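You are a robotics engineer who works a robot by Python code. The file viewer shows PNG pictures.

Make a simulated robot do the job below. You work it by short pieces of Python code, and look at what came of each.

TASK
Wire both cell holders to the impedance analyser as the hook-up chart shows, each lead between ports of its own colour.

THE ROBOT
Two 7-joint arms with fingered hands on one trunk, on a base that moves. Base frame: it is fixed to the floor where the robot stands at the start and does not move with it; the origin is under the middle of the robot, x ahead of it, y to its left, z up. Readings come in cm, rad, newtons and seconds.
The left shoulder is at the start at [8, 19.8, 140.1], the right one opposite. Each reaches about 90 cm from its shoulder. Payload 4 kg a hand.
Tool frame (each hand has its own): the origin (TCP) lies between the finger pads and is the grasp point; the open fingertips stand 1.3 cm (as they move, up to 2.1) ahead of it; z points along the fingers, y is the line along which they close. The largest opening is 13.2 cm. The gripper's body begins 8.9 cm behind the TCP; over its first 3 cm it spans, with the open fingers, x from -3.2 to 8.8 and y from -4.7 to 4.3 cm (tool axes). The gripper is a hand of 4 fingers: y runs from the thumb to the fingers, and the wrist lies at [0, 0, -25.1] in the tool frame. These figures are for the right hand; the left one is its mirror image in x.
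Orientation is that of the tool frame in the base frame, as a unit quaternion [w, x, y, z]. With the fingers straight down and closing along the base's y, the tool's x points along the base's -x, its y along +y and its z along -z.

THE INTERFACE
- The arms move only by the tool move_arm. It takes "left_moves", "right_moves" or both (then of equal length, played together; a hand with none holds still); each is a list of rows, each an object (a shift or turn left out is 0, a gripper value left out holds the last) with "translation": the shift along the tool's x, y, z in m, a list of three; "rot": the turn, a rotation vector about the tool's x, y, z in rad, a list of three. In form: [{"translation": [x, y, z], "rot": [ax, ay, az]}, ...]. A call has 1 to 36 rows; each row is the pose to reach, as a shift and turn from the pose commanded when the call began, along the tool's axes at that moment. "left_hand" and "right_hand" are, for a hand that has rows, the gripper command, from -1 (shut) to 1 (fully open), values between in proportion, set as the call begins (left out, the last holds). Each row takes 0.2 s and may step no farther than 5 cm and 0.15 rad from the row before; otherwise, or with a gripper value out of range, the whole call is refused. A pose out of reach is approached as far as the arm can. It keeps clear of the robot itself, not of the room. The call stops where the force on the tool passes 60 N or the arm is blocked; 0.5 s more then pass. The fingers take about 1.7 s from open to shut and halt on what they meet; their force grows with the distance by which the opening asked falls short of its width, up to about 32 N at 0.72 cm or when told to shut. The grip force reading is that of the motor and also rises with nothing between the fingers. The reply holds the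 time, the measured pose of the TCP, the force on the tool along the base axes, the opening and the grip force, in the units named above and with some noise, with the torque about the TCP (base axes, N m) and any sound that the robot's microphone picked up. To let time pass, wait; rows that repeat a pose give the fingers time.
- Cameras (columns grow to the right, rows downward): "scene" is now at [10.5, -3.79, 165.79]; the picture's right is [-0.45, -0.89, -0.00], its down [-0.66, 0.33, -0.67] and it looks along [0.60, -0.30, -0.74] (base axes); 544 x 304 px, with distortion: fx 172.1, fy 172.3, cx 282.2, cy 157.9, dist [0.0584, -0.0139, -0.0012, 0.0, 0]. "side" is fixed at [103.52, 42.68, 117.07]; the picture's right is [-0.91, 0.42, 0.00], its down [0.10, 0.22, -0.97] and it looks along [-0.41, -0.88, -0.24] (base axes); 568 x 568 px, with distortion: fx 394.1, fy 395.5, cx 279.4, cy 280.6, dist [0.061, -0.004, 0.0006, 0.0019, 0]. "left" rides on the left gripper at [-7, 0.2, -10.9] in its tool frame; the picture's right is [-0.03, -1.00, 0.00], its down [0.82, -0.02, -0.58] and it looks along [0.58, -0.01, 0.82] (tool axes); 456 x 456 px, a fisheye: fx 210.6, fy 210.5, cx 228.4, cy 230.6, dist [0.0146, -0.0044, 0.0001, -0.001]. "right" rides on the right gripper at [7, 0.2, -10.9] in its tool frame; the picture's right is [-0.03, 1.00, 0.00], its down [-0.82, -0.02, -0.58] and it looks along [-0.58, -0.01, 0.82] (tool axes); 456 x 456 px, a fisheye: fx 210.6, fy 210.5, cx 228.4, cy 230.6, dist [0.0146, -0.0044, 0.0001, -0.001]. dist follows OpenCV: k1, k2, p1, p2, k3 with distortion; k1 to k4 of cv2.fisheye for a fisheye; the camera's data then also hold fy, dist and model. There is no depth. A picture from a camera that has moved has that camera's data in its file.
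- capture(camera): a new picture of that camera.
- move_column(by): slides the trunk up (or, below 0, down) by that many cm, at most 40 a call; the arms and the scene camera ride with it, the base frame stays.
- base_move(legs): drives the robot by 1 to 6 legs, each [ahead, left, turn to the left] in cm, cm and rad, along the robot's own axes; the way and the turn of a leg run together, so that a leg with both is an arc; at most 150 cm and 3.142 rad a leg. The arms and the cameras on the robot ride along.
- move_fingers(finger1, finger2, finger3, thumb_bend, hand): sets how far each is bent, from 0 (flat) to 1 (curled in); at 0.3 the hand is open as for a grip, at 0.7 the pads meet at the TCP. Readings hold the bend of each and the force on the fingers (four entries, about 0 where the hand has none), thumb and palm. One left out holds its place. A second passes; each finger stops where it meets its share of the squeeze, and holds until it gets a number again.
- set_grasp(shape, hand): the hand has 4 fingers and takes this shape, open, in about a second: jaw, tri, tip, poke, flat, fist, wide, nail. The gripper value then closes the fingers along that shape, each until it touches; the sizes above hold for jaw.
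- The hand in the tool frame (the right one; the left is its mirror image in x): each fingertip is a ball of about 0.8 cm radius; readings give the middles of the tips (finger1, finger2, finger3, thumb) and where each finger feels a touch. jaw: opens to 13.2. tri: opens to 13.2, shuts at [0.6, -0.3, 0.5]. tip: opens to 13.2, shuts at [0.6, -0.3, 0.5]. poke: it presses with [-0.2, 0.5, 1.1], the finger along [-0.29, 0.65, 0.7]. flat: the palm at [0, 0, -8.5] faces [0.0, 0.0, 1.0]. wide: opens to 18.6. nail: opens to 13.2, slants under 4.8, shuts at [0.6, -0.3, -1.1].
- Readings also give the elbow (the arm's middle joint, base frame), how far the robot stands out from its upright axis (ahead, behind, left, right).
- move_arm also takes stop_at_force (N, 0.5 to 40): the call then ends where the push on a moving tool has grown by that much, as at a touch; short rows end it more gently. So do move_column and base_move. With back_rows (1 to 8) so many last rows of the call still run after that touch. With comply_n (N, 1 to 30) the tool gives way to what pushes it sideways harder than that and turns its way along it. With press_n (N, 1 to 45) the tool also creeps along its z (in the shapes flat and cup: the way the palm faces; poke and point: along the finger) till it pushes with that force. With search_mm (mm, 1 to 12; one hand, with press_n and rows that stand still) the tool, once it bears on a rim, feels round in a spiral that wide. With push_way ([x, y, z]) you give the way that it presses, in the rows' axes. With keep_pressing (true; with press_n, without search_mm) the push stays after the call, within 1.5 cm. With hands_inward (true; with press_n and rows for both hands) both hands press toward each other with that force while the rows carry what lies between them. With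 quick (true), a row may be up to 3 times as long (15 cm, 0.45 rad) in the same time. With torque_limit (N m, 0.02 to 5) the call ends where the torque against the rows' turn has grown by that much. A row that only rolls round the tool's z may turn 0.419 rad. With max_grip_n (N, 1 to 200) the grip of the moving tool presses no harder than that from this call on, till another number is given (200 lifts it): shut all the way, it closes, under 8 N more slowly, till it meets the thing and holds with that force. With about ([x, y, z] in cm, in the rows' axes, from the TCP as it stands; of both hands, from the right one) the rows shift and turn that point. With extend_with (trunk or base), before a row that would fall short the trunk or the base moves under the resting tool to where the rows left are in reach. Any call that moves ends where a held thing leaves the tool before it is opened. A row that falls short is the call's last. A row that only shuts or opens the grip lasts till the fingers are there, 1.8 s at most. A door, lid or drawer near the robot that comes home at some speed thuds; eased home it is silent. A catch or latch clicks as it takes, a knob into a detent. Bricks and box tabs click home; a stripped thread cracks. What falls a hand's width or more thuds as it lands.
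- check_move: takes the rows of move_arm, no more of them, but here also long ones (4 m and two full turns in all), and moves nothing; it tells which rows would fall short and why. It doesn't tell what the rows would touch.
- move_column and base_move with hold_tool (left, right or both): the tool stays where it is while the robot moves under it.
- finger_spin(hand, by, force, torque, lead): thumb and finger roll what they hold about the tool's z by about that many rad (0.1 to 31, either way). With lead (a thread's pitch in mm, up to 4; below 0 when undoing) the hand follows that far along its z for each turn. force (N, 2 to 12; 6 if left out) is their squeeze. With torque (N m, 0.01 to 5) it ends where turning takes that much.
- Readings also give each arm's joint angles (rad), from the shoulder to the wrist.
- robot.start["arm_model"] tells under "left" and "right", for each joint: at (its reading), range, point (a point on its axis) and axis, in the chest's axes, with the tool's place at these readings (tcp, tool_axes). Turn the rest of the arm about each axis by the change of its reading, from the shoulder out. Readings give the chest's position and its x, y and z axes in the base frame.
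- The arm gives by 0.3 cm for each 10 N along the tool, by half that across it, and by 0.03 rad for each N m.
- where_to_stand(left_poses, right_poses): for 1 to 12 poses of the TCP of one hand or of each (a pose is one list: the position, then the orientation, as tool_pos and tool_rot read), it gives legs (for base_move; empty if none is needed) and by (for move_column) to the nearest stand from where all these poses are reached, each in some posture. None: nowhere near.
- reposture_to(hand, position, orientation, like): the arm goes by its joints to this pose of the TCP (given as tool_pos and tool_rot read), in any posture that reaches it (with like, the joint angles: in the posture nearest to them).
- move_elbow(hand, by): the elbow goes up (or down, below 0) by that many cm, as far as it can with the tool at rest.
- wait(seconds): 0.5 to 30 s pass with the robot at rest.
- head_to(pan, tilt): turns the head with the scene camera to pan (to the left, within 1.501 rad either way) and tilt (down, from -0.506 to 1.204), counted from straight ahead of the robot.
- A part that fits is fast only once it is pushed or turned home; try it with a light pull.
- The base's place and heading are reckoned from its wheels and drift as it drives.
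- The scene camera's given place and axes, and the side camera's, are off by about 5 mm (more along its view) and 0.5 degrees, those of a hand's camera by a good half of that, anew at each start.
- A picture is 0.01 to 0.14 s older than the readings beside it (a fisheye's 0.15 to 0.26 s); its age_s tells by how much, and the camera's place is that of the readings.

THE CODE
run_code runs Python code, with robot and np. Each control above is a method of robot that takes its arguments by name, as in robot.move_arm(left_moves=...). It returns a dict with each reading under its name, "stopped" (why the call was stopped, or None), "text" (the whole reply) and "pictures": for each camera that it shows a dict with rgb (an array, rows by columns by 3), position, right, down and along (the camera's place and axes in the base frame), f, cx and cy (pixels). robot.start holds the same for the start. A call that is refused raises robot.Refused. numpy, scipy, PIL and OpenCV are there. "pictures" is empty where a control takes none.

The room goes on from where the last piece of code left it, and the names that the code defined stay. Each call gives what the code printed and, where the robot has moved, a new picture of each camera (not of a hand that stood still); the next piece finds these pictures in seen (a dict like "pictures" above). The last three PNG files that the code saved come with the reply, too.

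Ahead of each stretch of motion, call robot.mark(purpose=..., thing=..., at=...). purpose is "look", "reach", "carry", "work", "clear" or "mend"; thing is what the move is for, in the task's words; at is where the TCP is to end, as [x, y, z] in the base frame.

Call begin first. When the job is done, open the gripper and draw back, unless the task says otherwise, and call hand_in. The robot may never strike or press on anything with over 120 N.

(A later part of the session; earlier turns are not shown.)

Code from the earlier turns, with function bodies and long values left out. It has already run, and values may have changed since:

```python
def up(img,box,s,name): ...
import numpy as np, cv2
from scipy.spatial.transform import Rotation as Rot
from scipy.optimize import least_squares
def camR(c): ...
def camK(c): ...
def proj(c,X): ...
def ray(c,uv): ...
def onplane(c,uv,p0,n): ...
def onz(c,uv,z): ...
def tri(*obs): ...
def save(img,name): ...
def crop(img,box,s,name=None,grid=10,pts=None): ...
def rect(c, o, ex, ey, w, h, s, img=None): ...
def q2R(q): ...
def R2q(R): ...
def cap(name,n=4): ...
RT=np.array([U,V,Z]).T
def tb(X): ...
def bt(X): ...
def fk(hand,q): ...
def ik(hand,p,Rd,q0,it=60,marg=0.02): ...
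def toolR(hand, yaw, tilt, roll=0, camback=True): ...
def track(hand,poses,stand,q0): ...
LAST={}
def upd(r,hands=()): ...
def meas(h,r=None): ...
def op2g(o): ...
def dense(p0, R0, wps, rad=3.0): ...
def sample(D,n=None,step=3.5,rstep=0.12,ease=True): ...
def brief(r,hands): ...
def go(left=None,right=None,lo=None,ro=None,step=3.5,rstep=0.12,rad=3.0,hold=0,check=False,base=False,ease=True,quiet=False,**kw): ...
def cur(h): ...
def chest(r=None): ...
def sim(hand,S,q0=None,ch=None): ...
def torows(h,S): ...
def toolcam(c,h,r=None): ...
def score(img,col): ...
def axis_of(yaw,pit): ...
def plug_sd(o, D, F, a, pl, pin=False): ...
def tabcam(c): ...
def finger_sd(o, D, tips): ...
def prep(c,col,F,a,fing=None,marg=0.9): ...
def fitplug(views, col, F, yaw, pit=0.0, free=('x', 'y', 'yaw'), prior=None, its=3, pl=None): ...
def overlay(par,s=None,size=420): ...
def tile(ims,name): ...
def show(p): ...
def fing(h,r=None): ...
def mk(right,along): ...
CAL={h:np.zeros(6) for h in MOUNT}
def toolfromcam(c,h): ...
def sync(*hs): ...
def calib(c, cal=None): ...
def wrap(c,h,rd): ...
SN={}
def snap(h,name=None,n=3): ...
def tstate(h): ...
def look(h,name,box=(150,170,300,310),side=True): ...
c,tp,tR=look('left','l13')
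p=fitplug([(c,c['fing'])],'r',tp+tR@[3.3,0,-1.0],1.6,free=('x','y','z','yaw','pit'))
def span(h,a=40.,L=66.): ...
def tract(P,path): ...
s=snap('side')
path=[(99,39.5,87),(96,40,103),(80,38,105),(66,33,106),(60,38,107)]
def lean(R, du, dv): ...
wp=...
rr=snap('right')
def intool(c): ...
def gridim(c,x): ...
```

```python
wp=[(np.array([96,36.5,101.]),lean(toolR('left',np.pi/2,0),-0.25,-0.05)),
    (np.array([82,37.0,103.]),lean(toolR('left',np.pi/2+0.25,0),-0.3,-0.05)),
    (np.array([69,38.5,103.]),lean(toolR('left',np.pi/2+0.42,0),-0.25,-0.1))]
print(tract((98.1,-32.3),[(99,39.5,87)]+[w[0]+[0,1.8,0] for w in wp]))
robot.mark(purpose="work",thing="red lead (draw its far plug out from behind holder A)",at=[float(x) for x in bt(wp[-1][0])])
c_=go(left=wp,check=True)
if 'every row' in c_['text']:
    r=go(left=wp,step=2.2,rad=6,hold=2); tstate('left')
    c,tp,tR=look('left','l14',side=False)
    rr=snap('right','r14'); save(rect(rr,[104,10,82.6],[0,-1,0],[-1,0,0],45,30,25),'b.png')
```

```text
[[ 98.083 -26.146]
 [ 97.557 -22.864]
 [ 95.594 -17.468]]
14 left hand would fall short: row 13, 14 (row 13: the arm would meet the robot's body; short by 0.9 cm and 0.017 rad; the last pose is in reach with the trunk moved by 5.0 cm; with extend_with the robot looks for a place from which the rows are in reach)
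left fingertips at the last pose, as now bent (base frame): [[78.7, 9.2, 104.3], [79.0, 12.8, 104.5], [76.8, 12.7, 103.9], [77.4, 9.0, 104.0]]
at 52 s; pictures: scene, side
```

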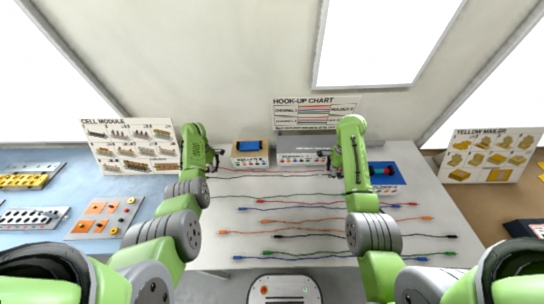

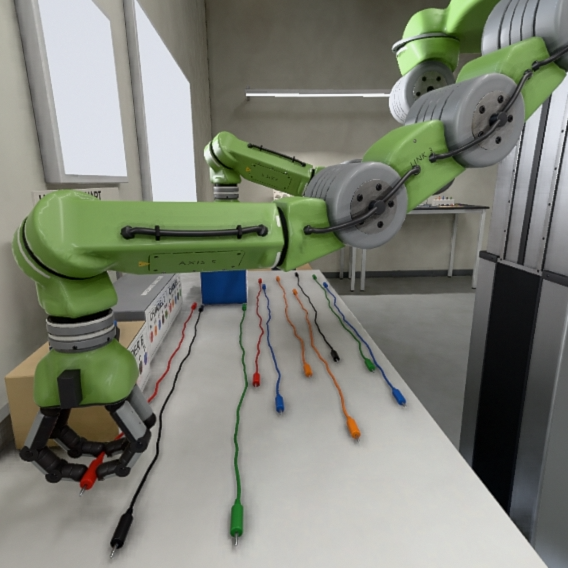

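```python
for mid,end,ln_ in [((72,40,101),(64,50,101),(-0.1,-0.1)),((72,42,101),(62,52,100),(0,0)),((74,42,102),(64,52,102),(-0.15,-0.25)),((74,42,102),(60,54,101),(0,-0.1))]:
    wp=[(np.array([96,36.5,100.]),lean(toolR('left',np.pi/2,0),-0.2,-0.05)),
    (np.array(mid,float),lean(toolR('left',np.pi/2+0.35,0),-0.15,-0.05)),
    (np.array(end,float),lean(toolR('left',np.pi/2+0.45,0),*ln_))]
    print(end,tract((98.1,-32.3),[(99,39.5,87)]+[w[0]+[-.5,1.7,0] for w in wp])[-1]); c_=go(left=wp,check=True,rad=6)
```

```text
(64, 50, 101) [90.899 -6.668]
16 every row is in reach
left fingertips at the last pose, as now bent (base frame): [[78.5, 21.7, 102.2], [78.7, 25.3, 102.5], [76.4, 25.1, 102.2], [77.1, 21.5, 102.0]]
(62, 52, 100) [90.263 -4.486]
16 every row is in reach
left fingertips at the last pose, as now bent (base frame): [[77.5, 24.3, 101.2], [77.8, 27.9, 101.3], [75.5, 27.8, 101.3], [76.1, 24.1, 101.2]]
(64, 52, 102) [90.672 -4.292]
16 every row is in reach
left fingertips at the last pose, as now bent (base frame): [[79.2, 23.4, 103.0], [79.3, 26.9, 103.8], [77.1, 26.8, 103.3], [77.8, 23.2, 102.7]]
(60, 54, 101) [89.136 -1.565]
17 every row is in reach
left fingertips at the last pose, as now bent (base frame): [[76.4, 26.8, 102.1], [76.6, 30.4, 102.5], [74.3, 30.3, 102.4], [75.0, 26.6, 102.0]]
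at 52 s; pictures: scene, side
```

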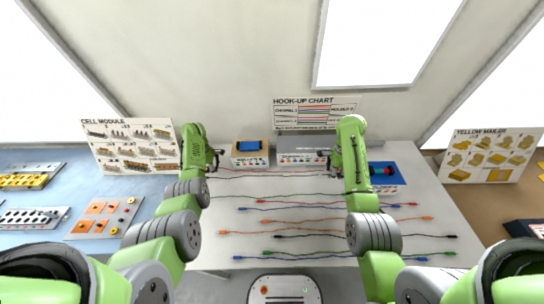

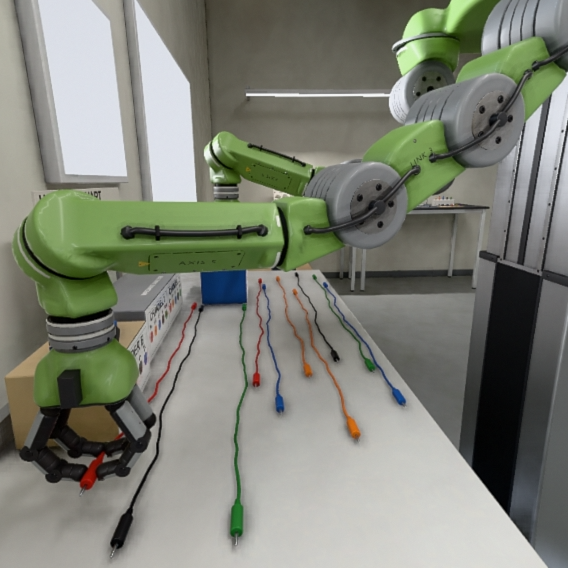

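```python
wp=[(np.array([96,36.5,100.]),lean(toolR('left',np.pi/2,0),-0.2,-0.05)),
    (np.array([72,40,101.]),lean(toolR('left',np.pi/2+0.35,0),-0.15,-0.05)),
    (np.array([65.5,46,101.]),lean(toolR('left',np.pi/2+0.45,0),-0.1,-0.1))]
robot.mark(purpose="work",thing="red lead (draw its far plug out from behind holder A)",at=[float(x) for x in bt(wp[-1][0])])
c_=go(left=wp,check=True,rad=6)
if 'every row' in c_['text']:
    r=go(left=wp,step=2.2,rad=6,hold=2); tstate('left')
    c,tp,tR=look('left','l14',side=False)
    rr=snap('right','r14'); save(rect(rr,[104,10,82.6],[0,-1,0],[-1,0,0],45,30,25),'b.png')
```

```text
15 left hand would fall short: row 13, 14, 15 (row 13: the arm would meet the robot's body; short by 1.1 cm and 0.017 rad; another posture of the arm reaches the last pose; with extend_with the robot looks for a place from which the rows are in reach)
left fingertips at the last pose, as now bent (base frame): [[78.4, 17.4, 102.2], [78.7, 21.0, 102.5], [76.4, 20.8, 102.2], [77.1, 17.2, 102.0]]
at 52 s; pictures: scene, side
```

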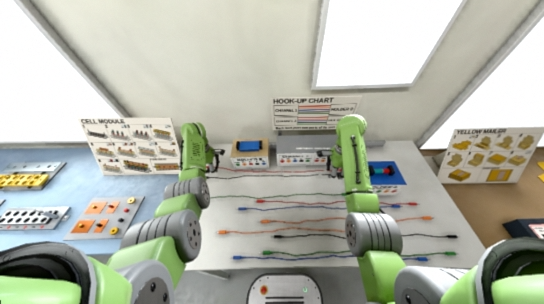

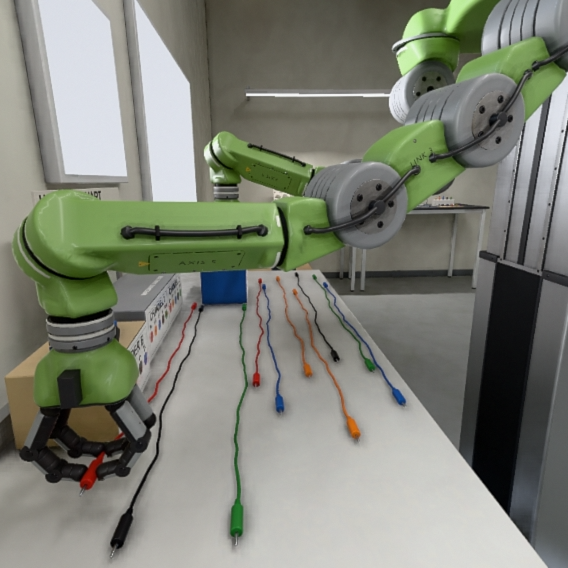

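```python
wp=[(np.array([96,36.5,100.]),lean(toolR('left',np.pi/2,0),-0.2,-0.05)),
    (np.array([73,42,100.5]),lean(toolR('left',np.pi/2+0.35,0),-0.08,0)),
    (np.array([66,47,100.5]),lean(toolR('left',np.pi/2+0.45,0),0,0))]
robot.mark(purpose="work",thing="red lead (draw its far plug out from behind holder A)",at=[float(x) for x in bt(wp[-1][0])])
c_=go(left=wp,check=True,rad=6,step=2.2)
if 'every row' in c_['text']:
    r=go(left=wp,step=2.2,rad=6,hold=2); tstate('left')
    c,tp,tR=look('left','l14',side=False)
    rr=snap('right','r14'); save(rect(rr,[104,10,82.6],[0,-1,0],[-1,0,0],45,30,25),'b.png')
```

```text
22 every row is in reach
left fingertips at the last pose, as now bent (base frame): [[79.4, 18.2, 101.7], [79.6, 21.8, 101.8], [77.4, 21.6, 101.8], [78.0, 18.0, 101.7]]
left t 57.3 pos [ 66.055  47.118 100.57 ] F [-0.58  -0.441 -0.2  ] open 0.3 grip 10.1 ff [0.0, 7.4, 6.8, 0.0, 0.1, 0.0] q [0.853, -0.674, 1.616, 1.108, 1.887, 2.813, 1.484]
  > left_mean force: [-0.59, -0.35, -0.2]
  > left_touch: [-, [1.77, 0.64, -1.05], [1.76, -0.75, -1.03], -]
  > right_mean force: [-0.11, -0.09, 0.0]
  > left joints allow a turn about the tool's z of: [4.538, -1.571]
left tips [[-1.79, 0.67, -1.08], [1.76, 1.18, -1.22], [1.77, -1.2, -1.28], [-1.93, -0.73, -1.24]] bend [0.75, 0.73, 0.73, 0.86]
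tool [ 65.933  47.06  100.443]
at 58 s; pictures: scene, left, side, a.png, b.png
```

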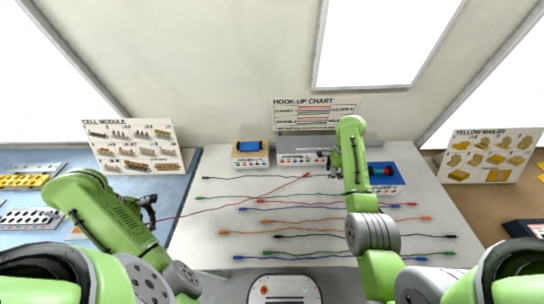

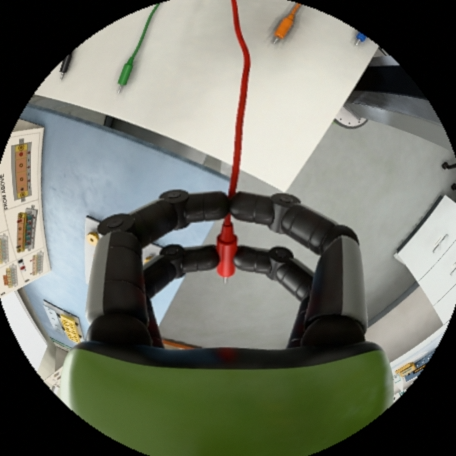

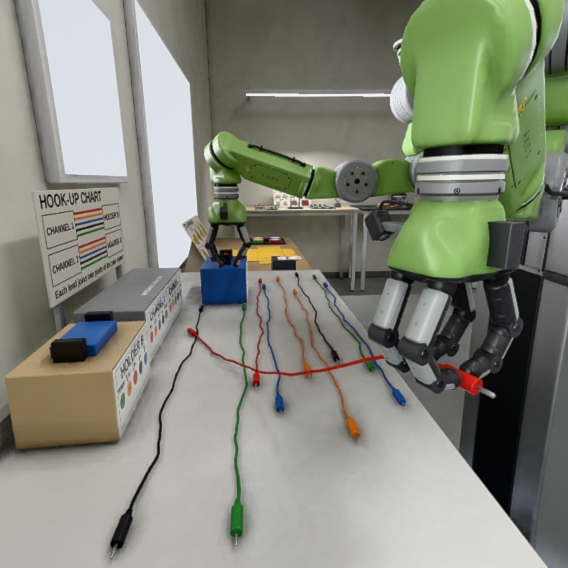

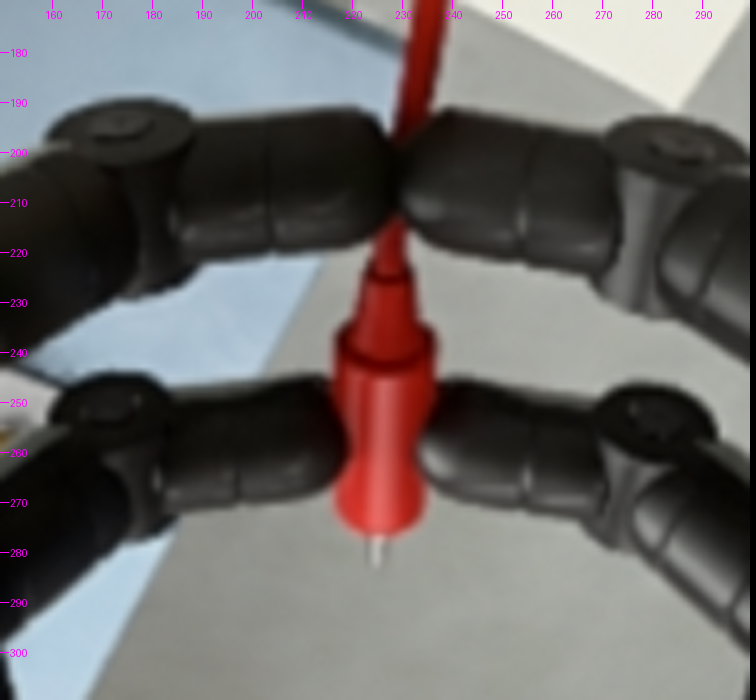

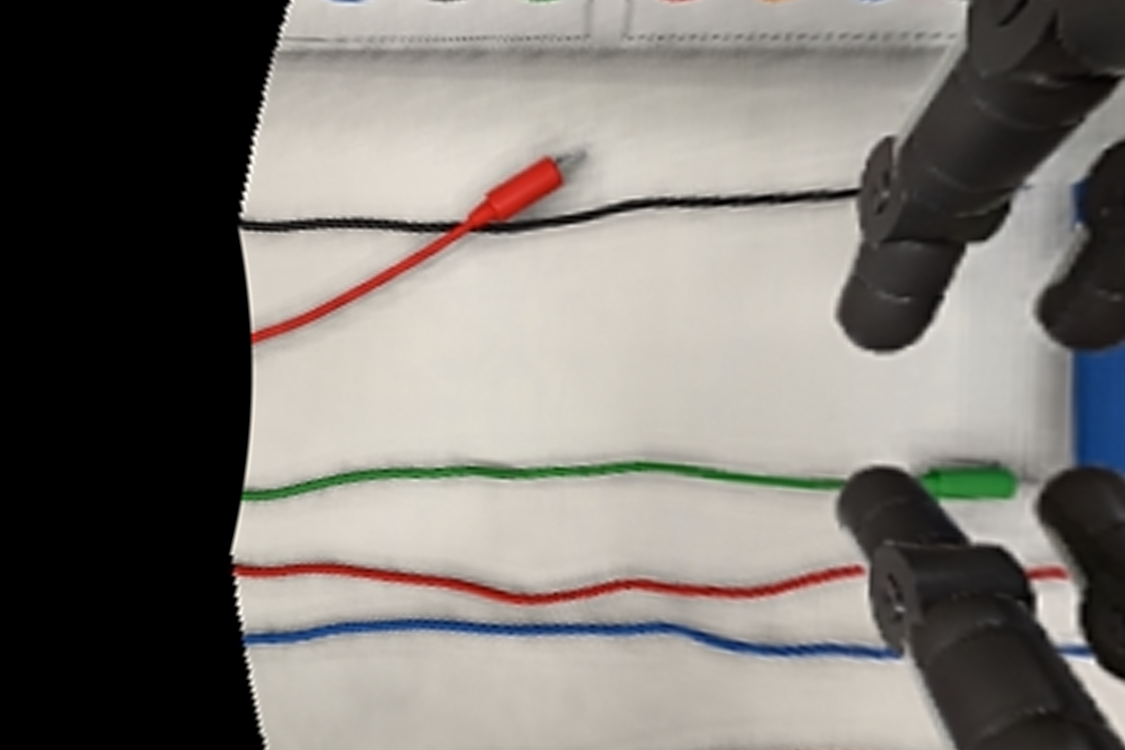

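```python
wp=[(np.array([61.5,54.5,101.]),lean(toolR('left',np.pi/2+0.47,0),0,-0.05))]
robot.mark(purpose="work",thing="red lead (draw its far plug into the free lane)",at=[float(x) for x in bt(wp[-1][0])])
c_=go(left=wp,check=True,step=1.5)
if 'every row' in c_['text']:
    r=go(left=wp,step=1.5,hold=2); tstate('left')
    rr=snap('right','r15'); save(rect(rr,[104,10,82.6],[0,-1,0],[-1,0,0],45,30,25),'b.png')
```

```text
7 every row is in reach
left fingertips at the last pose, as now bent (base frame): [[78.0, 26.7, 102.2], [78.1, 30.3, 102.5], [75.9, 30.1, 102.4], [76.6, 26.5, 102.2]]
left t 60.5 pos [ 61.773  54.604 100.95 ] F [-0.373 -0.145 -0.2  ] open 0.3 grip 10.0 ff [0.1, 7.2, 6.9, 0.0, 0.0, 0.0] q [1.061, -0.517, 1.546, 1.04, 1.939, 2.733, 1.365]
  > left_mean force: [0.04, -0.05, -0.22]
  > left_touch: [-, [1.75, 0.64, -1.1], [1.83, -0.76, -0.99], -]
  > right_mean force: [0.05, -0.02, -0.01]
  > left joints allow a turn about the tool's z of: [4.363, -1.745]
left tips [[-1.79, 0.67, -1.08], [1.76, 1.18, -1.22], [1.77, -1.2, -1.28], [-1.93, -0.73, -1.24]] bend [0.76, 0.73, 0.73, 0.86]
at 61 s; pictures: scene, left, side, b.png
```

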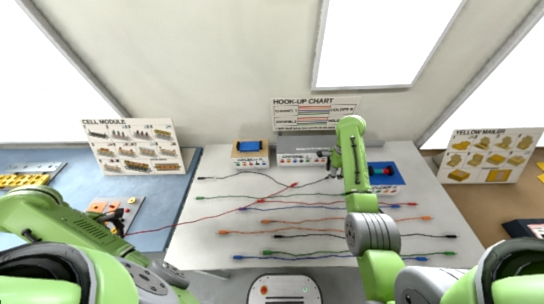

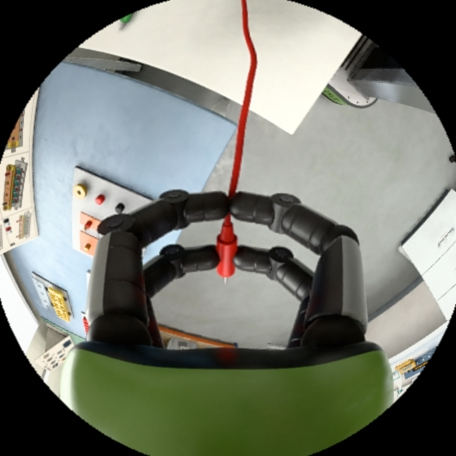

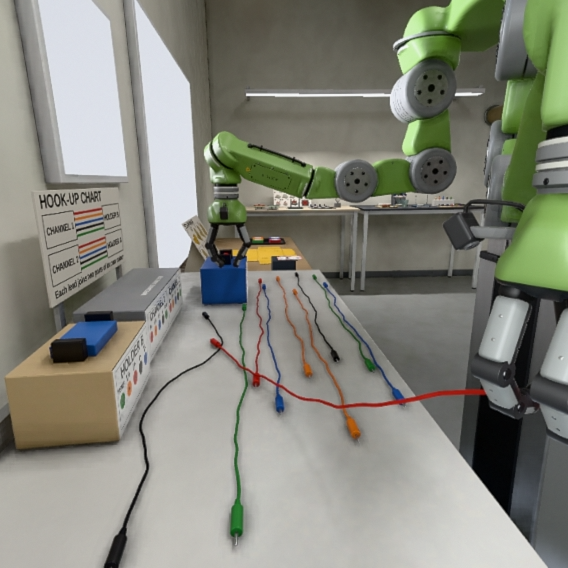

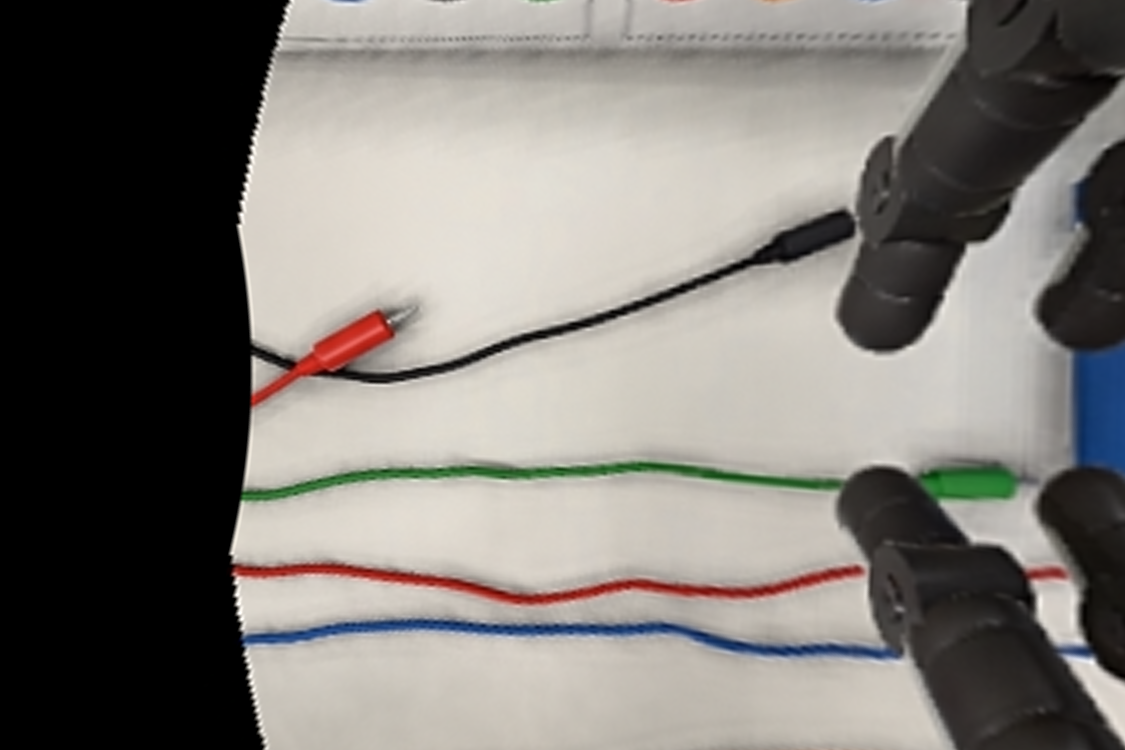

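```python
sc=snap('scene'); print(onz(sc,[(185,173),(150,176)],81), onz(sc,[(171,118)],105))
wl=[(np.array([80,47,103.]),lean(toolR('left',np.pi/2+0.15,0),-0.15,0)),
    (np.array([88,38,95.]),toolR('left',np.pi/2-0.15,0)),
    (np.array([91,26,88.5]),toolR('left',0.45,0)),
    (np.array([92.5,19.0,86.1]),toolR('left',0,0))]
yw=-1.03
a=axis_of(yw,0); P=np.array([90.4,-4.1,82.6])
wr=[(np.array([88.5,-10,94]),toolR('right',-1.25,0)),(P-a*1.8+[0,0,5.5],toolR('right',yw,0))]
robot.mark(purpose="carry",thing="red lead's left plug to holder B's red port",at=[float(x) for x in bt(wl[-1][0])])
c_=go(left=wl,right=wr,check=True,step=2.8,rad=6)
if 'every row' in c_['text']:
    r=go(left=wl,right=wr,ro=2.9,step=2.8,rad=6,hold=2); tstate('left')
    c,tp,tR=look('left','l16',box=(110,150,340,330))
    rr=snap('right','r16'); crop(rr['rgb'],(150,130,310,280),5,'b.png')
```

```text
[[98.663 54.148 81.   ]
 [96.879 71.369 81.   ]] [[114.674  55.641 105.   ]]
25 every row is in reach
left fingertips at the last pose, as now bent (base frame): [[91.4, -15.8, 87.5], [94.5, -17.6, 87.6], [95.4, -15.4, 87.6], [91.8, -14.4, 87.5]]
right fingertips at the last pose, as now bent (base frame): [[84.0, -32.9, 87.7], [84.7, -36.4, 87.7], [81.1, -37.0, 87.7], [80.5, -33.5, 87.6]]
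left t 66.7 pos [92.666 19.091 86.38 ] F [-0.761  0.025 -0.3  ] open 0.29 grip 10.0 ff [0.0, 6.9, 6.9, 0.0, 0.0, 0.1] q [-0.049, 0.169, 0.717, 0.84, 2.403, 2.133, 0.89]
right t 66.7 pos [89.662 -2.41  88.04 ] F [ 0.275 -0.43  -0.8  ] open 2.88 grip 0.0 ff [0.1, 0.0, 0.0, 0.0, 0.0, 0.1] q [-0.326, 0.07, 1.002, 0.62, 0.705, -2.079, 0.49]
  > left_mean force: [0.38, -0.12, -0.38]
  > left_touch: [-, [1.96, 0.6, -1.04], [1.8, -0.63, -1.05], -]
  > right_mean force: [-0.08, 0.56, -0.01]
  > left joints allow a turn about the tool's z of: [4.014, -2.094]
  > right joints allow a turn about the tool's z of: [2.618, -3.665]
left tips [[-1.78, 0.48, -1.12], [1.76, 1.18, -1.22], [1.77, -1.2, -1.28], [-1.93, -0.73, -1.24]] bend [0.76, 0.73, 0.73, 0.86]
tool [92.503 19.023 86.342]
at 67 s; pictures: scene, right, left, side, a.png, b.png
```

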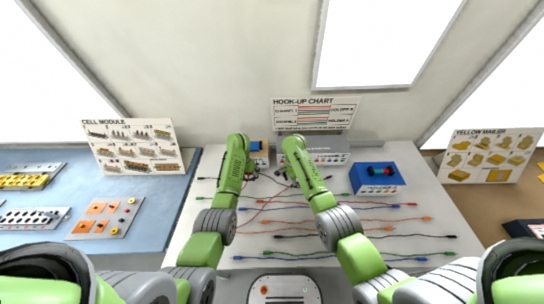

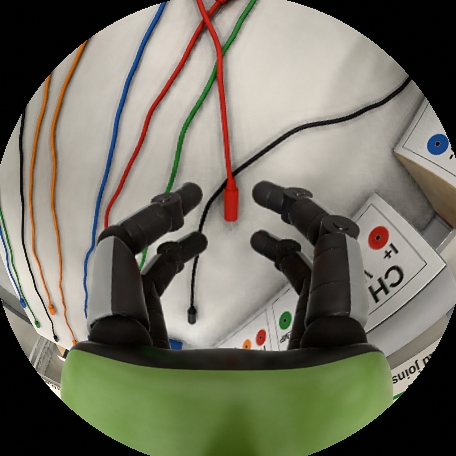

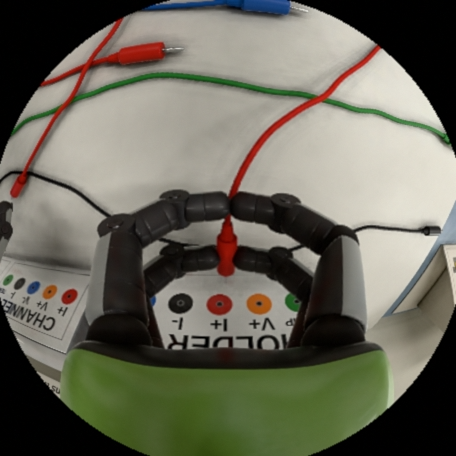

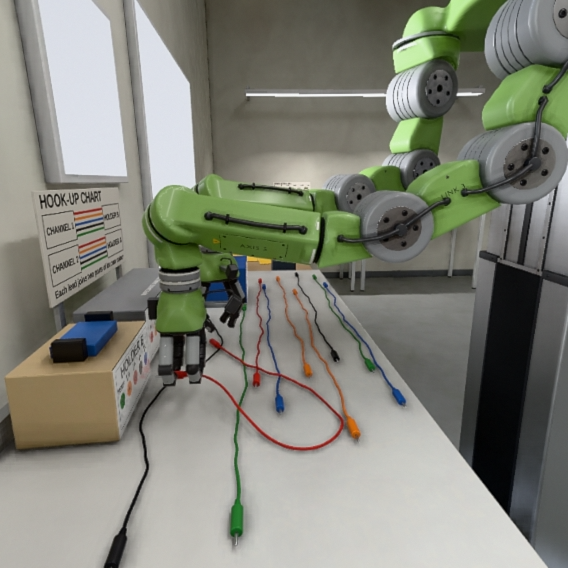

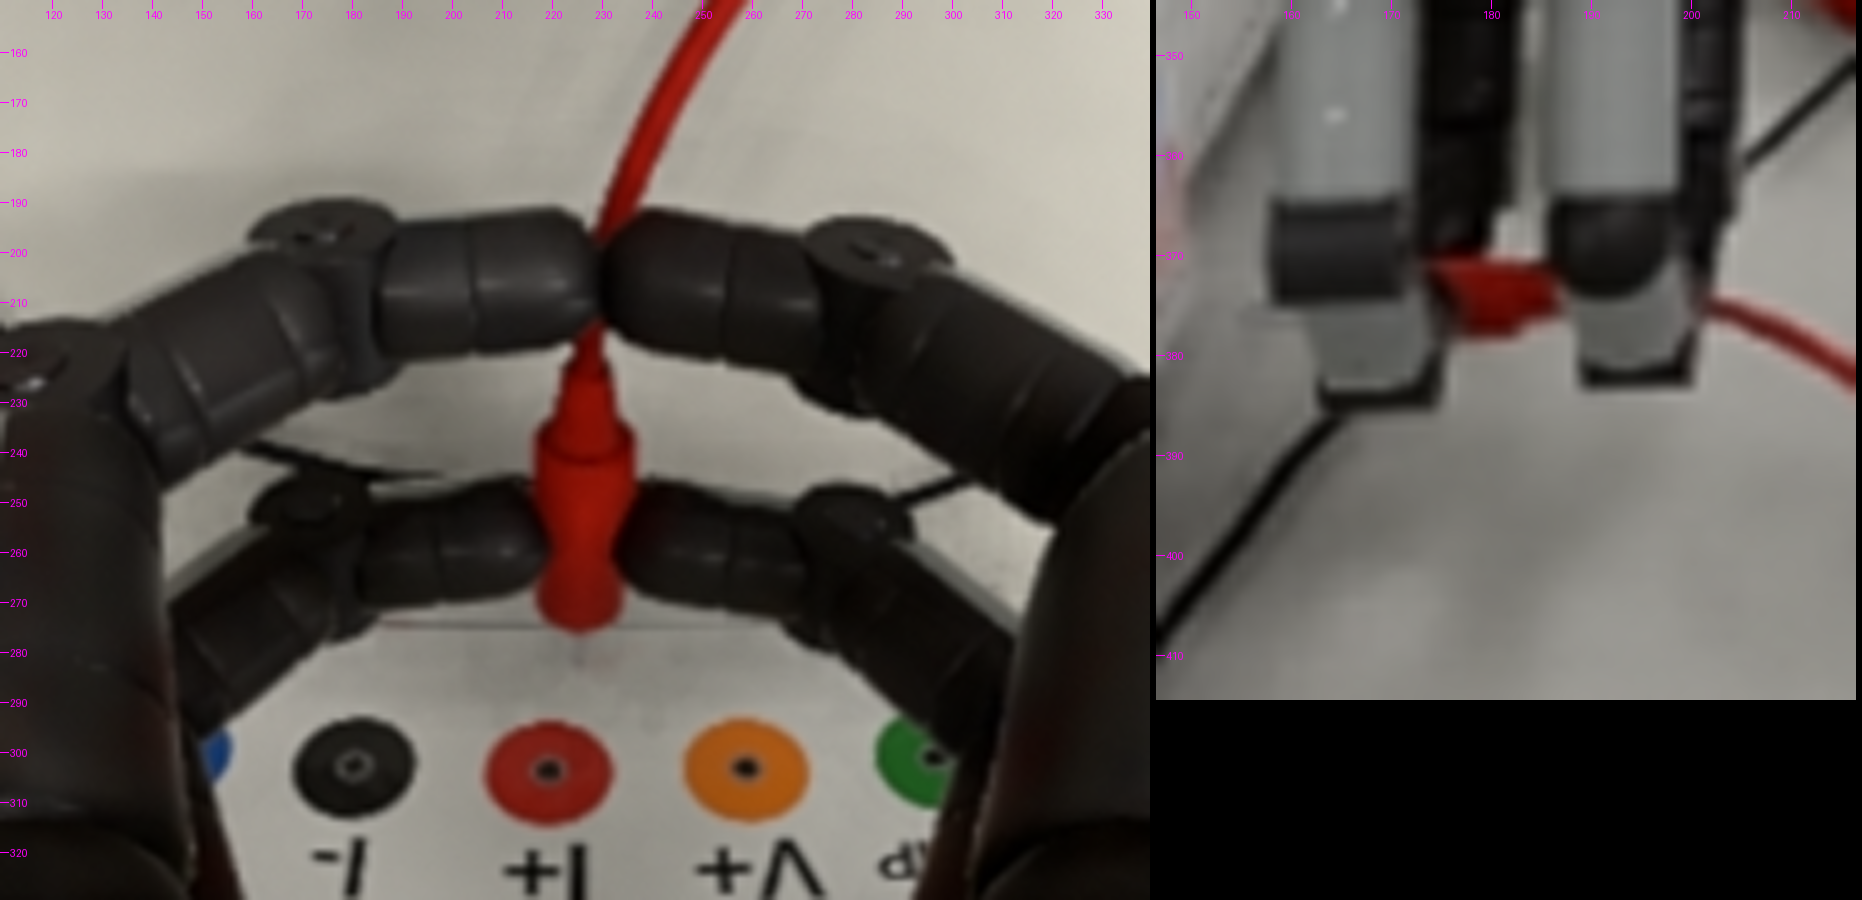

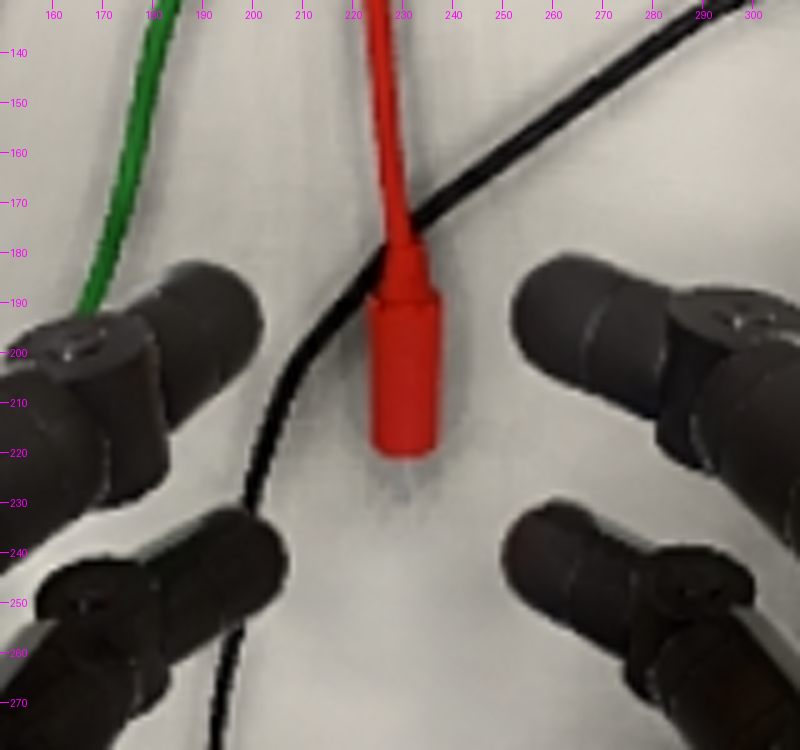

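```python
src5=r'''
def findport(c,P,col,rad=1.9,s=30,dbg=None):
    o=np.array(P)+[0,rad,rad]; im=rect(c,o,[0,-1,0],[0,0,-1],2*rad,2*rad,s)
    n=im.shape[0]; lum=im.max(-1)
    if col=='k': sc=np.percentile(lum,85)*0.9-lum; sc[(lum-im.min(-1))>28]=0
    else: sc=score(im,col)
    yy,xx=np.mgrid[:n,:n]; rr=np.hypot(xx-n/2+.5,yy-n/2+.5)/s
    ref=np.percentile(sc[rr<1.3],70)
    M=(sc>0.5*ref).astype(np.uint8); M=cv2.morphologyEx(M,cv2.MORPH_OPEN,np.ones((7,7),np.uint8))
    cs,_=cv2.findContours(M,cv2.RETR_EXTERNAL,cv2.CHAIN_APPROX_NONE)
    cs=[k for k in cs if cv2.contourArea(k)>0.8*s*s]
    if not cs or ref<8: return None
    k=min(cs,key=lambda k:np.linalg.norm(k[:,0].mean(0)-n/2))[:,0].astype(float)
    k=k[(k.min(1)>0)&(k.max(1)<n-1)]
    if len(k)<40: return None
    best=None; rng=np.random.default_rng(0)
    for t in range(300):
        a=k[rng.choice(len(k),3,replace=False)]
        A=2*(a[1:]-a[0]); b=(a[1:]**2).sum(1)-(a[0]**2).sum()
        if abs(np.linalg.det(A))<50: continue
        cc=np.linalg.solve(A,b); r_=np.linalg.norm(a[0]-cc)
        if not 0.93*s<r_<1.25*s: continue
        inl=np.abs(np.linalg.norm(k-cc,axis=1)-r_)<1.6
        if best is None or inl.sum()>best[0].sum(): best=(inl,cc,r_)
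    if best is None: return None
    inl,cc,r_=best
    f=least_squares(lambda v:np.linalg.norm(k[inl]-v[:2],axis=1)-v[2],[*cc,r_]).x
    ang=np.arctan2(*(k[inl]-f[:2]).T); cover=len(np.unique((ang/(2*np.pi)*36).astype(int)))/35
    X=o+np.array([0,-(f[0]+.5)/s,-(f[1]+.5)/s])
    if dbg is not None:
        v=np.clip(im*1.3,0,255).astype(np.uint8).copy(); cv2.circle(v,(int(round(f[0])),int(round(f[1]))),int(round(f[2])),(255,255,0),1); cv2.circle(v,(int(round(f[0])),int(round(f[1]))),1,(255,255,0),1); dbg.append(cv2.resize(v,None,fx=1.5,fy=1.5))
    return dict(uv=proj(c,X),X=X,r=(f[2]+.5)/s,cover=cover)
'''
open('p.py','w').write(src5); exec(src5)
PORT={'B'+k:np.array([100.35,25.7-3.35*i,87.0]) for i,k in enumerate('gorkb')}
OBS=[]; dbg=[]
for nm in ['l1','l16']:
    for k,P in PORT.items():
        f=findport(SN[nm],P,k[1],dbg=dbg)
        if f: 
            print(nm,k,f['uv'],f['X'],round(f['r'],3),round(f['cover'],2))
            if f['cover']>0.6: OBS.append((nm,k,f['uv']))
tile(dbg,'a.png')
```

```text
l1 Bg [108.091 196.463] [100.35   25.631  86.9  ] 1.103 1.0
l1 Bo [100.43  167.218] [100.35   22.225  87.031] 1.09 1.0
l1 Br [ 93.75  135.519] [100.35   18.864  87.16 ] 1.082 1.0
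l1 Bk [ 88.543 102.592] [100.35   15.551  87.307] 1.032 1.0
l1 Bb [85.408 69.933] [100.35   12.289  87.445] 1.04 1.0
l16 Bo [258.895 303.327] [100.35   21.824  86.908] 1.074 1.0
l16 Br [219.228 303.92 ] [100.35   18.468  86.989] 1.077 1.0
l16 Bk [180.342 302.848] [100.35   15.174  87.06 ] 1.048 1.0
at 67 s; pictures: a.png
```

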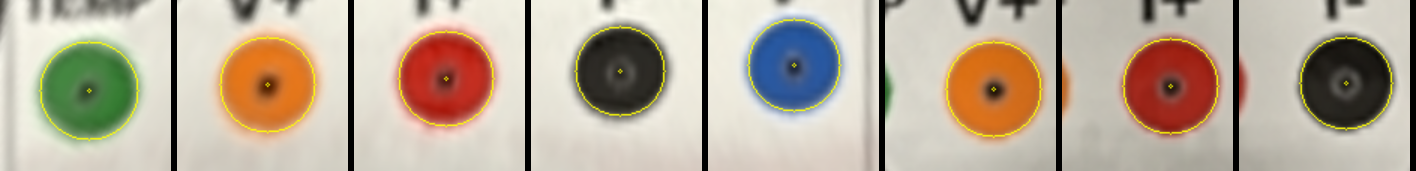

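```python
TIPOBS={'left':[((-1.8,1.8,0.5),(195.9,191.7)),((-1.83,-1.78,0.5),(257.7,193)),((1.83,1.78,0.5),(198.6,240.5)),((1.8,-1.8,0.5),(251.4,241))],'right':[]}
# free points seen in several views (name, view, pixel)
PTS=[('Btl','l1',(88.8,249.4)),('Btl','l2',(180.3,144.5)),('Btl','l3',(116.5,185.5)),('Btl','l4',(60.5,252))]
def plugpx(nm,col,F,yaw):
    c=SN[nm]; p=fitplug([(c,c['fing'])],col,F,yaw); return proj(c,p['F']-p['a']*1.5),p
for nm in ['l2','l3','l4']: PTS.append(('redL',nm,plugpx(nm,'r',[98.35,33.5,82.62],1.585)[0]))
for nm in ['l1','l2']:
    PTS.append(('bluL',nm,plugpx(nm,'b',[78.1,22.8,82.62],1.585)[0])); PTS.append(('orgL',nm,plugpx(nm,'o',[68.3,29.8,82.62],1.585)[0]))
print(PTS)
tile([crop(SN['l3']['rgb'],(100,170,135,200),10,None,grid=5),crop(SN['l4']['rgb'],(45,235,80,265),10,None,grid=5)],'a.png')
BOX={'B':dict(order='gorkb',par=np.array([100.35,18.8,87.0,0.028,3.35]))}
def portpos(box,k,par=None):
    b=BOX[box]; u,v,z,yaw,pit=b['par'] if par is None else par; i=b['order'].index(k)-2
    return np.array([u,v,z])-i*pit*np.array([-np.sin(yaw),np.cos(yaw),0])
def bundle(h,OBS,PTS,zfix={}):
    views=sorted({o[0] for o in OBS}|{o[1] for o in PTS}); names=sorted({o[0] for o in PTS}); boxes=sorted({o[1][0] for o in OBS})
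    X0=[tri(*[(SN[v],uv) for n,v,uv in PTS if n==k])[0] for k in names]
    x0=np.r_[CAL[h],np.zeros(6*len(views)),np.ravel(X0),np.ravel([BOX[b]['par'] for b in boxes])]
    def un(x):
        i=6+6*len(views); j=i+3*len(names)
        return x[:6],dict(zip(views,x[6:i].reshape(-1,6))),dict(zip(names,x[i:j].reshape(-1,3))),dict(zip(boxes,x[j:].reshape(-1,5)))
    def res(x):
        cal,dv,X,B=un(x); C={v:calib(SN[v],cal+dv[v]) for v in views}; o=[cal/np.r_[[.25]*3,[.006]*3]]
        o+=[dv[v]/np.r_[[.06]*3,[.002]*3] for v in views]
        o+=[(proj(C[v],portpos(k[0],k[1],B[k[0]]))-uv)/0.25 for v,k,uv in OBS]
        o+=[(proj(C[v],X[n])-uv)/0.5 for n,v,uv in PTS]
        o+=[[(X[n][2]-z)/0.1] for n,z in zfix.items()]
        t=intool(calib(SN[views[0]],cal))
        o+=[(proj(t,p)-uv)/0.9 for p,uv in TIPOBS[h]]
        return np.concatenate(o)
    s=least_squares(res,x0); cov=np.linalg.inv(s.jac.T@s.jac); sd=np.sqrt(np.diag(cov))
    print('chi2',(s.fun**2).sum(),len(s.fun)-len(x0)); a=un(s.x); b=un(sd)
    print('cal',np.round(a[0],4).tolist(),'+-',b[0])
    for v in views: print(v,a[1][v])
    for n in names: print(n,a[2][n])
    for n in boxes: print(n,a[3][n],b[3][n])
    return a
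a=bundle('left',OBS,PTS,{'redL':82.6,'bluL':82.6,'orgL':82.6})
```

```text
[('Btl', 'l1', (88.8, 249.4)), ('Btl', 'l2', (180.3, 144.5)), ('Btl', 'l3', (116.5, 185.5)), ('Btl', 'l4', (60.5, 252)), ('redL', 'l2', array([217.513, 157.76 ])), ('redL', 'l3', array([227.508, 176.756])), ('redL', 'l4', array([228.884, 191.753])), ('bluL', 'l1', array([311.033, 147.933])), ('orgL', 'l1', array([364.302, 205.431])), ('bluL', 'l2', array([386.063,  94.396])), ('orgL', 'l2', array([422.043, 158.543]))]
chi2 22.46049313346442 32
cal [0.1855, -0.0563, -0.0474, 0.0051, -0.0002, -0.0059] +- [0.051 0.059 0.098 0.004 0.003 0.004]
l1 [ 0.022 -0.015 -0.017  0.001  0.001  0.   ]
l16 [ 0.061  0.006 -0.019 -0.     0.001  0.   ]
l2 [-0.082 -0.064 -0.029  0.001 -0.002 -0.001]
l3 [-0.016 -0.021 -0.037 -0.001  0.     0.   ]
l4 [ 0.071  0.035  0.067  0.001  0.    -0.   ]
Btl [100.215  28.152  92.647]
bluL [78.024 21.025 82.62 ]
orgL [68.105 27.855 82.588]
redL [98.285 31.794 82.615]
B [100.532  18.765  86.722   0.038   3.407] [0.22  0.067 0.22  0.006 0.051]
at 67 s; pictures: a.png
```

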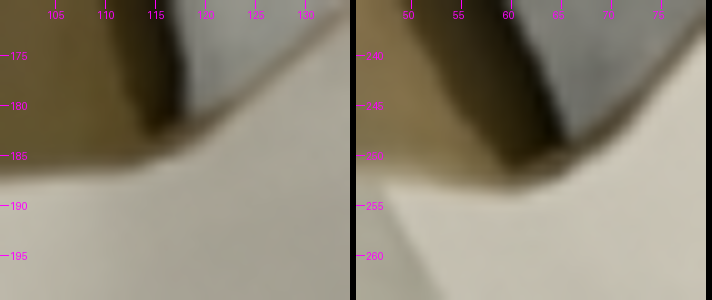

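```python
CAL['left']=a[0].copy(); BOX['B']['par']=a[3]['B'].copy()
for k in SN:
    if SN[k].get('h')=='left': SN[k].update(calib(SN[k]))
PIN=1.35
def held(c,col,zc,x0=3.4,pit0=0.,sz=0.08,sp=0.03,quiet=False):
    # pose of the held plug in the tool frame; zc: height of its axis at the pinch
    tp,tR=c['tool']; sg=1 if c['h']=='left' else -1
    F=tp+tR@[sg*x0,0,zc]; a0=tR@[sg*np.cos(pit0),0,-np.sin(pit0)]
    def prior(p,F,a):
        f=tR.T@(F-tp); at=tR.T@a; z=f[2]+(sg*1.8-f[0])*at[2]/at[0]
        return [(z-zc)/sz*0.6,(-at[2]-pit0)/sp*0.6]
    p=fitplug([(c,c['fing'])],col,F,np.arctan2(a0[1],a0[0]),np.arcsin(a0[2]),free=('x','y','z','yaw','pit'),prior=prior)
    p['Ft']=tR.T@(p['F']-tp); p['at']=tR.T@p['a']
    if not quiet: print('held face',p['Ft'],'axis',p['at'],'rms',round(p['rms'],3))
    return p
def portvis(c,box,k,dbg=None,use=None):
    # the port's place from this picture: box plane and pitch known, row shifted to fit the ports seen
    par=BOX[box]['par'].copy(); obs=[]
    for kk in (use or BOX[box]['order']):
        P=portpos(box,kk); uv=proj(c,P)
        if np.hypot(uv[0]-228,uv[1]-230)>205: continue
        f=findport(c,P,kk,dbg=dbg)
        if f and f['cover']>0.55 and np.linalg.norm(f['X']-P)<0.9: obs.append((kk,f['uv'],f['cover']))
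    if not obs: return None
    def res(v):
        p=par+np.r_[v,0]; return np.concatenate([(proj(c,portpos(box,kk,p))-uv)/(0.25/cv**3)*(2 if kk==k else 1) for kk,uv,cv in obs]+[v/np.array([.15,.5,.15,.006])])
    s=least_squares(res,np.zeros(4)); print('ports seen',[o[0] for o in obs],'shift',s.x,'chi2',round((s.fun**2).sum(),1))
    return portpos(box,k,par+np.r_[s.x,0])
def aim(h,p,P,yaw,gap,roll=0.):
    # tool pose that puts the held plug's pin tip gap cm before the hole P, along the port's axis
    n=axis_of(yaw,0); R0=toolR(h,yaw,0,roll); a=R0@p['at']; w=np.cross(a,n)
    R=Rot.from_rotvec(w/max(np.linalg.norm(w),1e-9)*np.arcsin(min(1,np.linalg.norm(w)))).as_matrix()@R0
    return P-n*(gap+PIN)-R@p['Ft'],R
c=SN['l16']; hp=held(c,'r',-0.97); dbg=[]
P=portvis(c,'B','r',dbg); print(P)
tile(overlay(hp)+dbg,'b.png')
sync('left')
tgt=aim('left',hp,P,BOX['B']['par'][3],0.7); print(tgt)
robot.mark(purpose="carry",thing="red lead's left plug to holder B's red port",at=[float(x) for x in bt(tgt[0])])
r=go(left=[tgt],step=1.0,hold=2)
c,tp,tR=look('left','l17',box=(170,220,290,330))
hp2=held(c,'r',-0.97); dbg=[]; P2=portvis(c,'B','r',dbg); print(P2,'tip',hp2['F']+hp2['a']*PIN)
tile(overlay(hp2)+dbg,'c.png')
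```

```text
held face [ 3.491 -0.097 -0.572] axis [ 0.994 -0.003  0.111] rms 0.111
ports seen ['o', 'r', 'k'] shift [ 0.018 -0.087 -0.03   0.002] chi2 0.4
[100.55   18.678  86.692]
(array([95.101, 18.384, 85.736]), array([[ 0.993,  0.035,  0.111],
       [ 0.035, -0.999,  0.004],
       [ 0.111, -0.   , -0.994]]))
left t 68.4 pos [95.221 18.402 85.65 ] F [ 0.182 -0.466 -0.2  ] open 0.31 grip 5.0 ff [0.1, 3.2, 3.2, 0.1, 0.0, 0.0] q [-0.063, 0.194, 0.641, 0.887, 2.487, 1.969, 1.026]
  > left_mean force: [0.21, -0.13, -0.45]
  > left_touch: [-, [1.76, 0.51, -0.85], [1.75, -0.59, -0.95], -]
  > right_mean force: [-0.26, 0.16, -0.14]
  > left joints allow a turn about the tool's z of: [4.189, -1.92]
tool [95.224 18.312 85.66 ]
held face [ 3.677 -0.098 -2.254] axis [ 0.961 -0.001 -0.276] rms 0.382
ports seen ['o', 'r', 'k'] shift [ 0.081 -0.124 -0.018  0.   ] chi2 0.8
[100.613  18.641  86.704] tip [99.882 18.586 88.806]
at 68 s; pictures: scene, left, side, b.png, a.png, c.png
```

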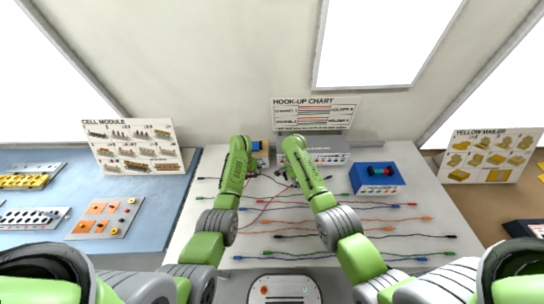

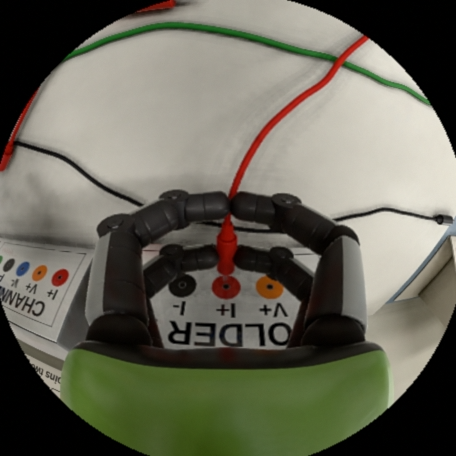

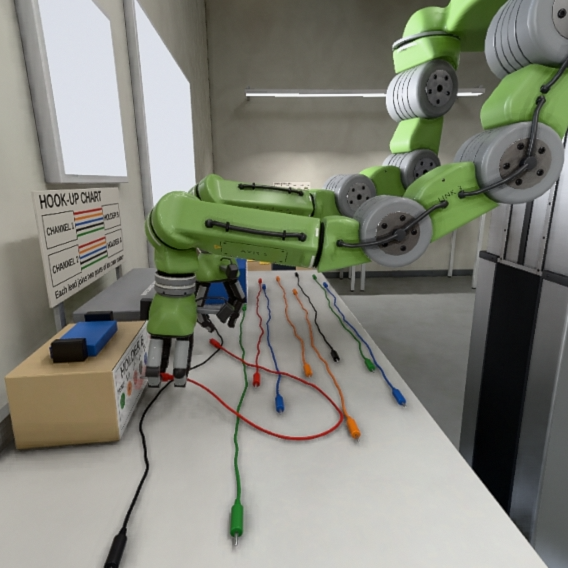

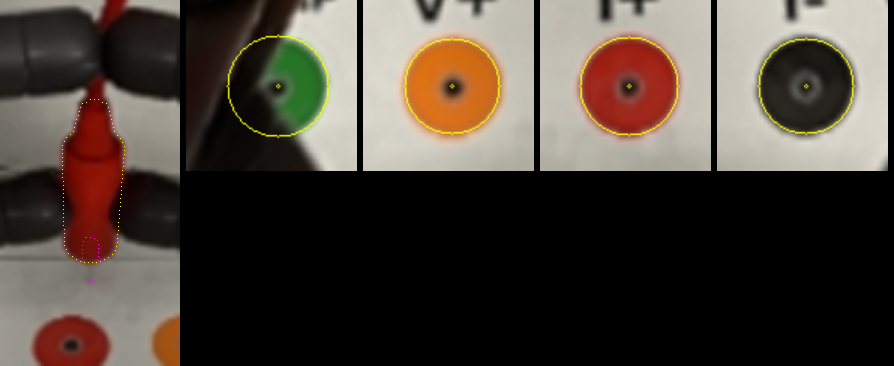

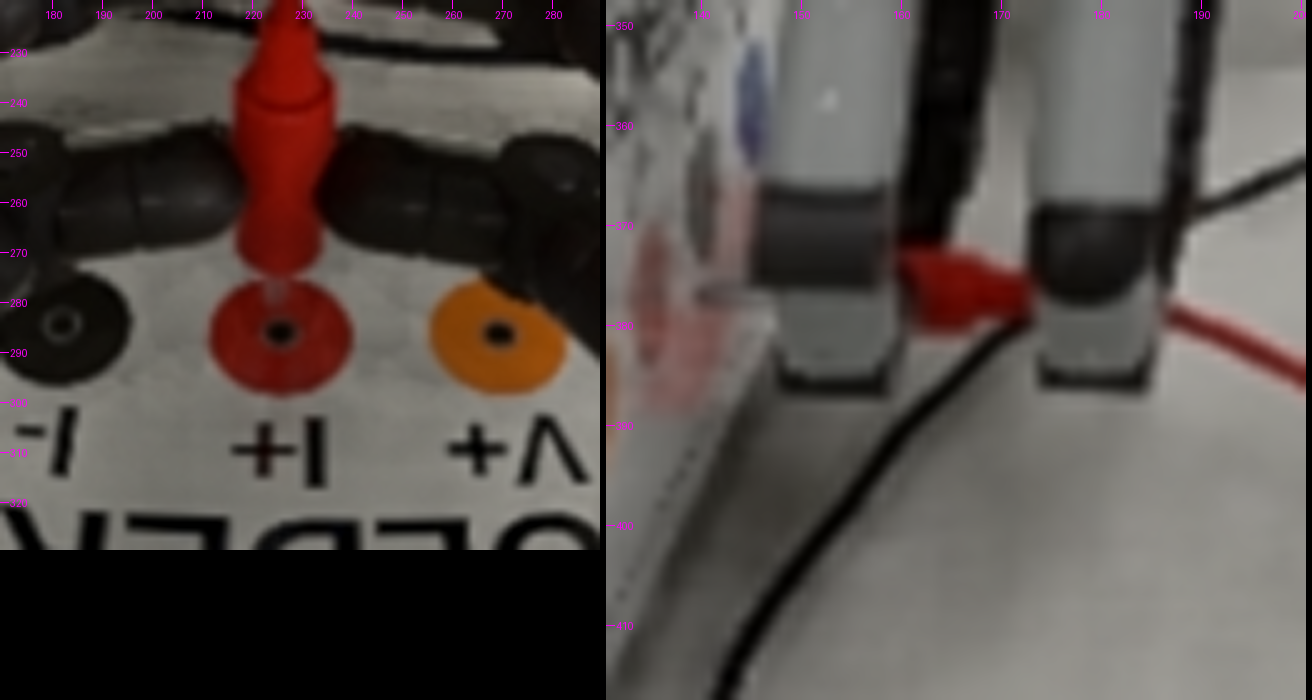

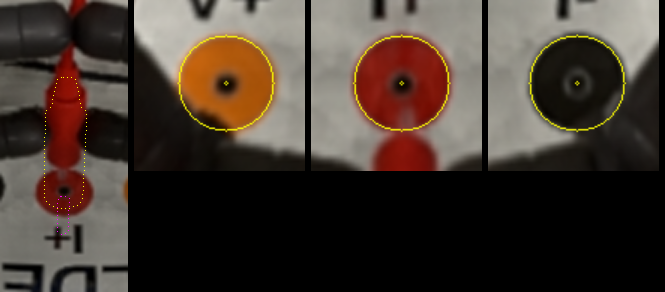

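```python
sync('left'); tp,tR=cur('left')
tipt=np.array([4.78,-0.1,-0.48]); tip=tp+tR@tipt; print(tip,P2)
yaw=BOX['B']['par'][3]; n=axis_of(yaw,0)
R1=toolR('left',yaw,0.04)
Pt=np.array([P2[0],P2[1],P2[2]])
robot.mark(purpose="work",thing="red lead's plug into holder B's red port",at=[float(x) for x in bt(Pt+n*1.35-R1@tipt)])
r=go(left=[(Pt-n*0.3-R1@tipt,R1)],step=0.5,rstep=0.04)
c,tp,tR=look('left','l18',box=(190,240,260,310))
print(tp+tR@tipt)
```

```text
[99.919 18.583 86.65 ] [100.613  18.641  86.704]
left t 69.3 pos [95.754 18.384 86.12 ] F [-0.434 -0.813 -0.4  ] open 0.31 grip 5.0 ff [0.0, 3.1, 3.2, 0.1, 0.0, 0.0] q [-0.058, 0.283, 0.616, 0.796, 2.466, 2.021, 0.993]
  > left_touch: [-, [1.78, 0.66, -0.92], [1.86, -0.62, -0.95], -]
  > left joints allow a turn about the tool's z of: [4.189, -2.094]
tool [95.736 18.328 86.058]
[100.484  18.601  86.748]
at 69 s; pictures: scene, left, side, a.png
```

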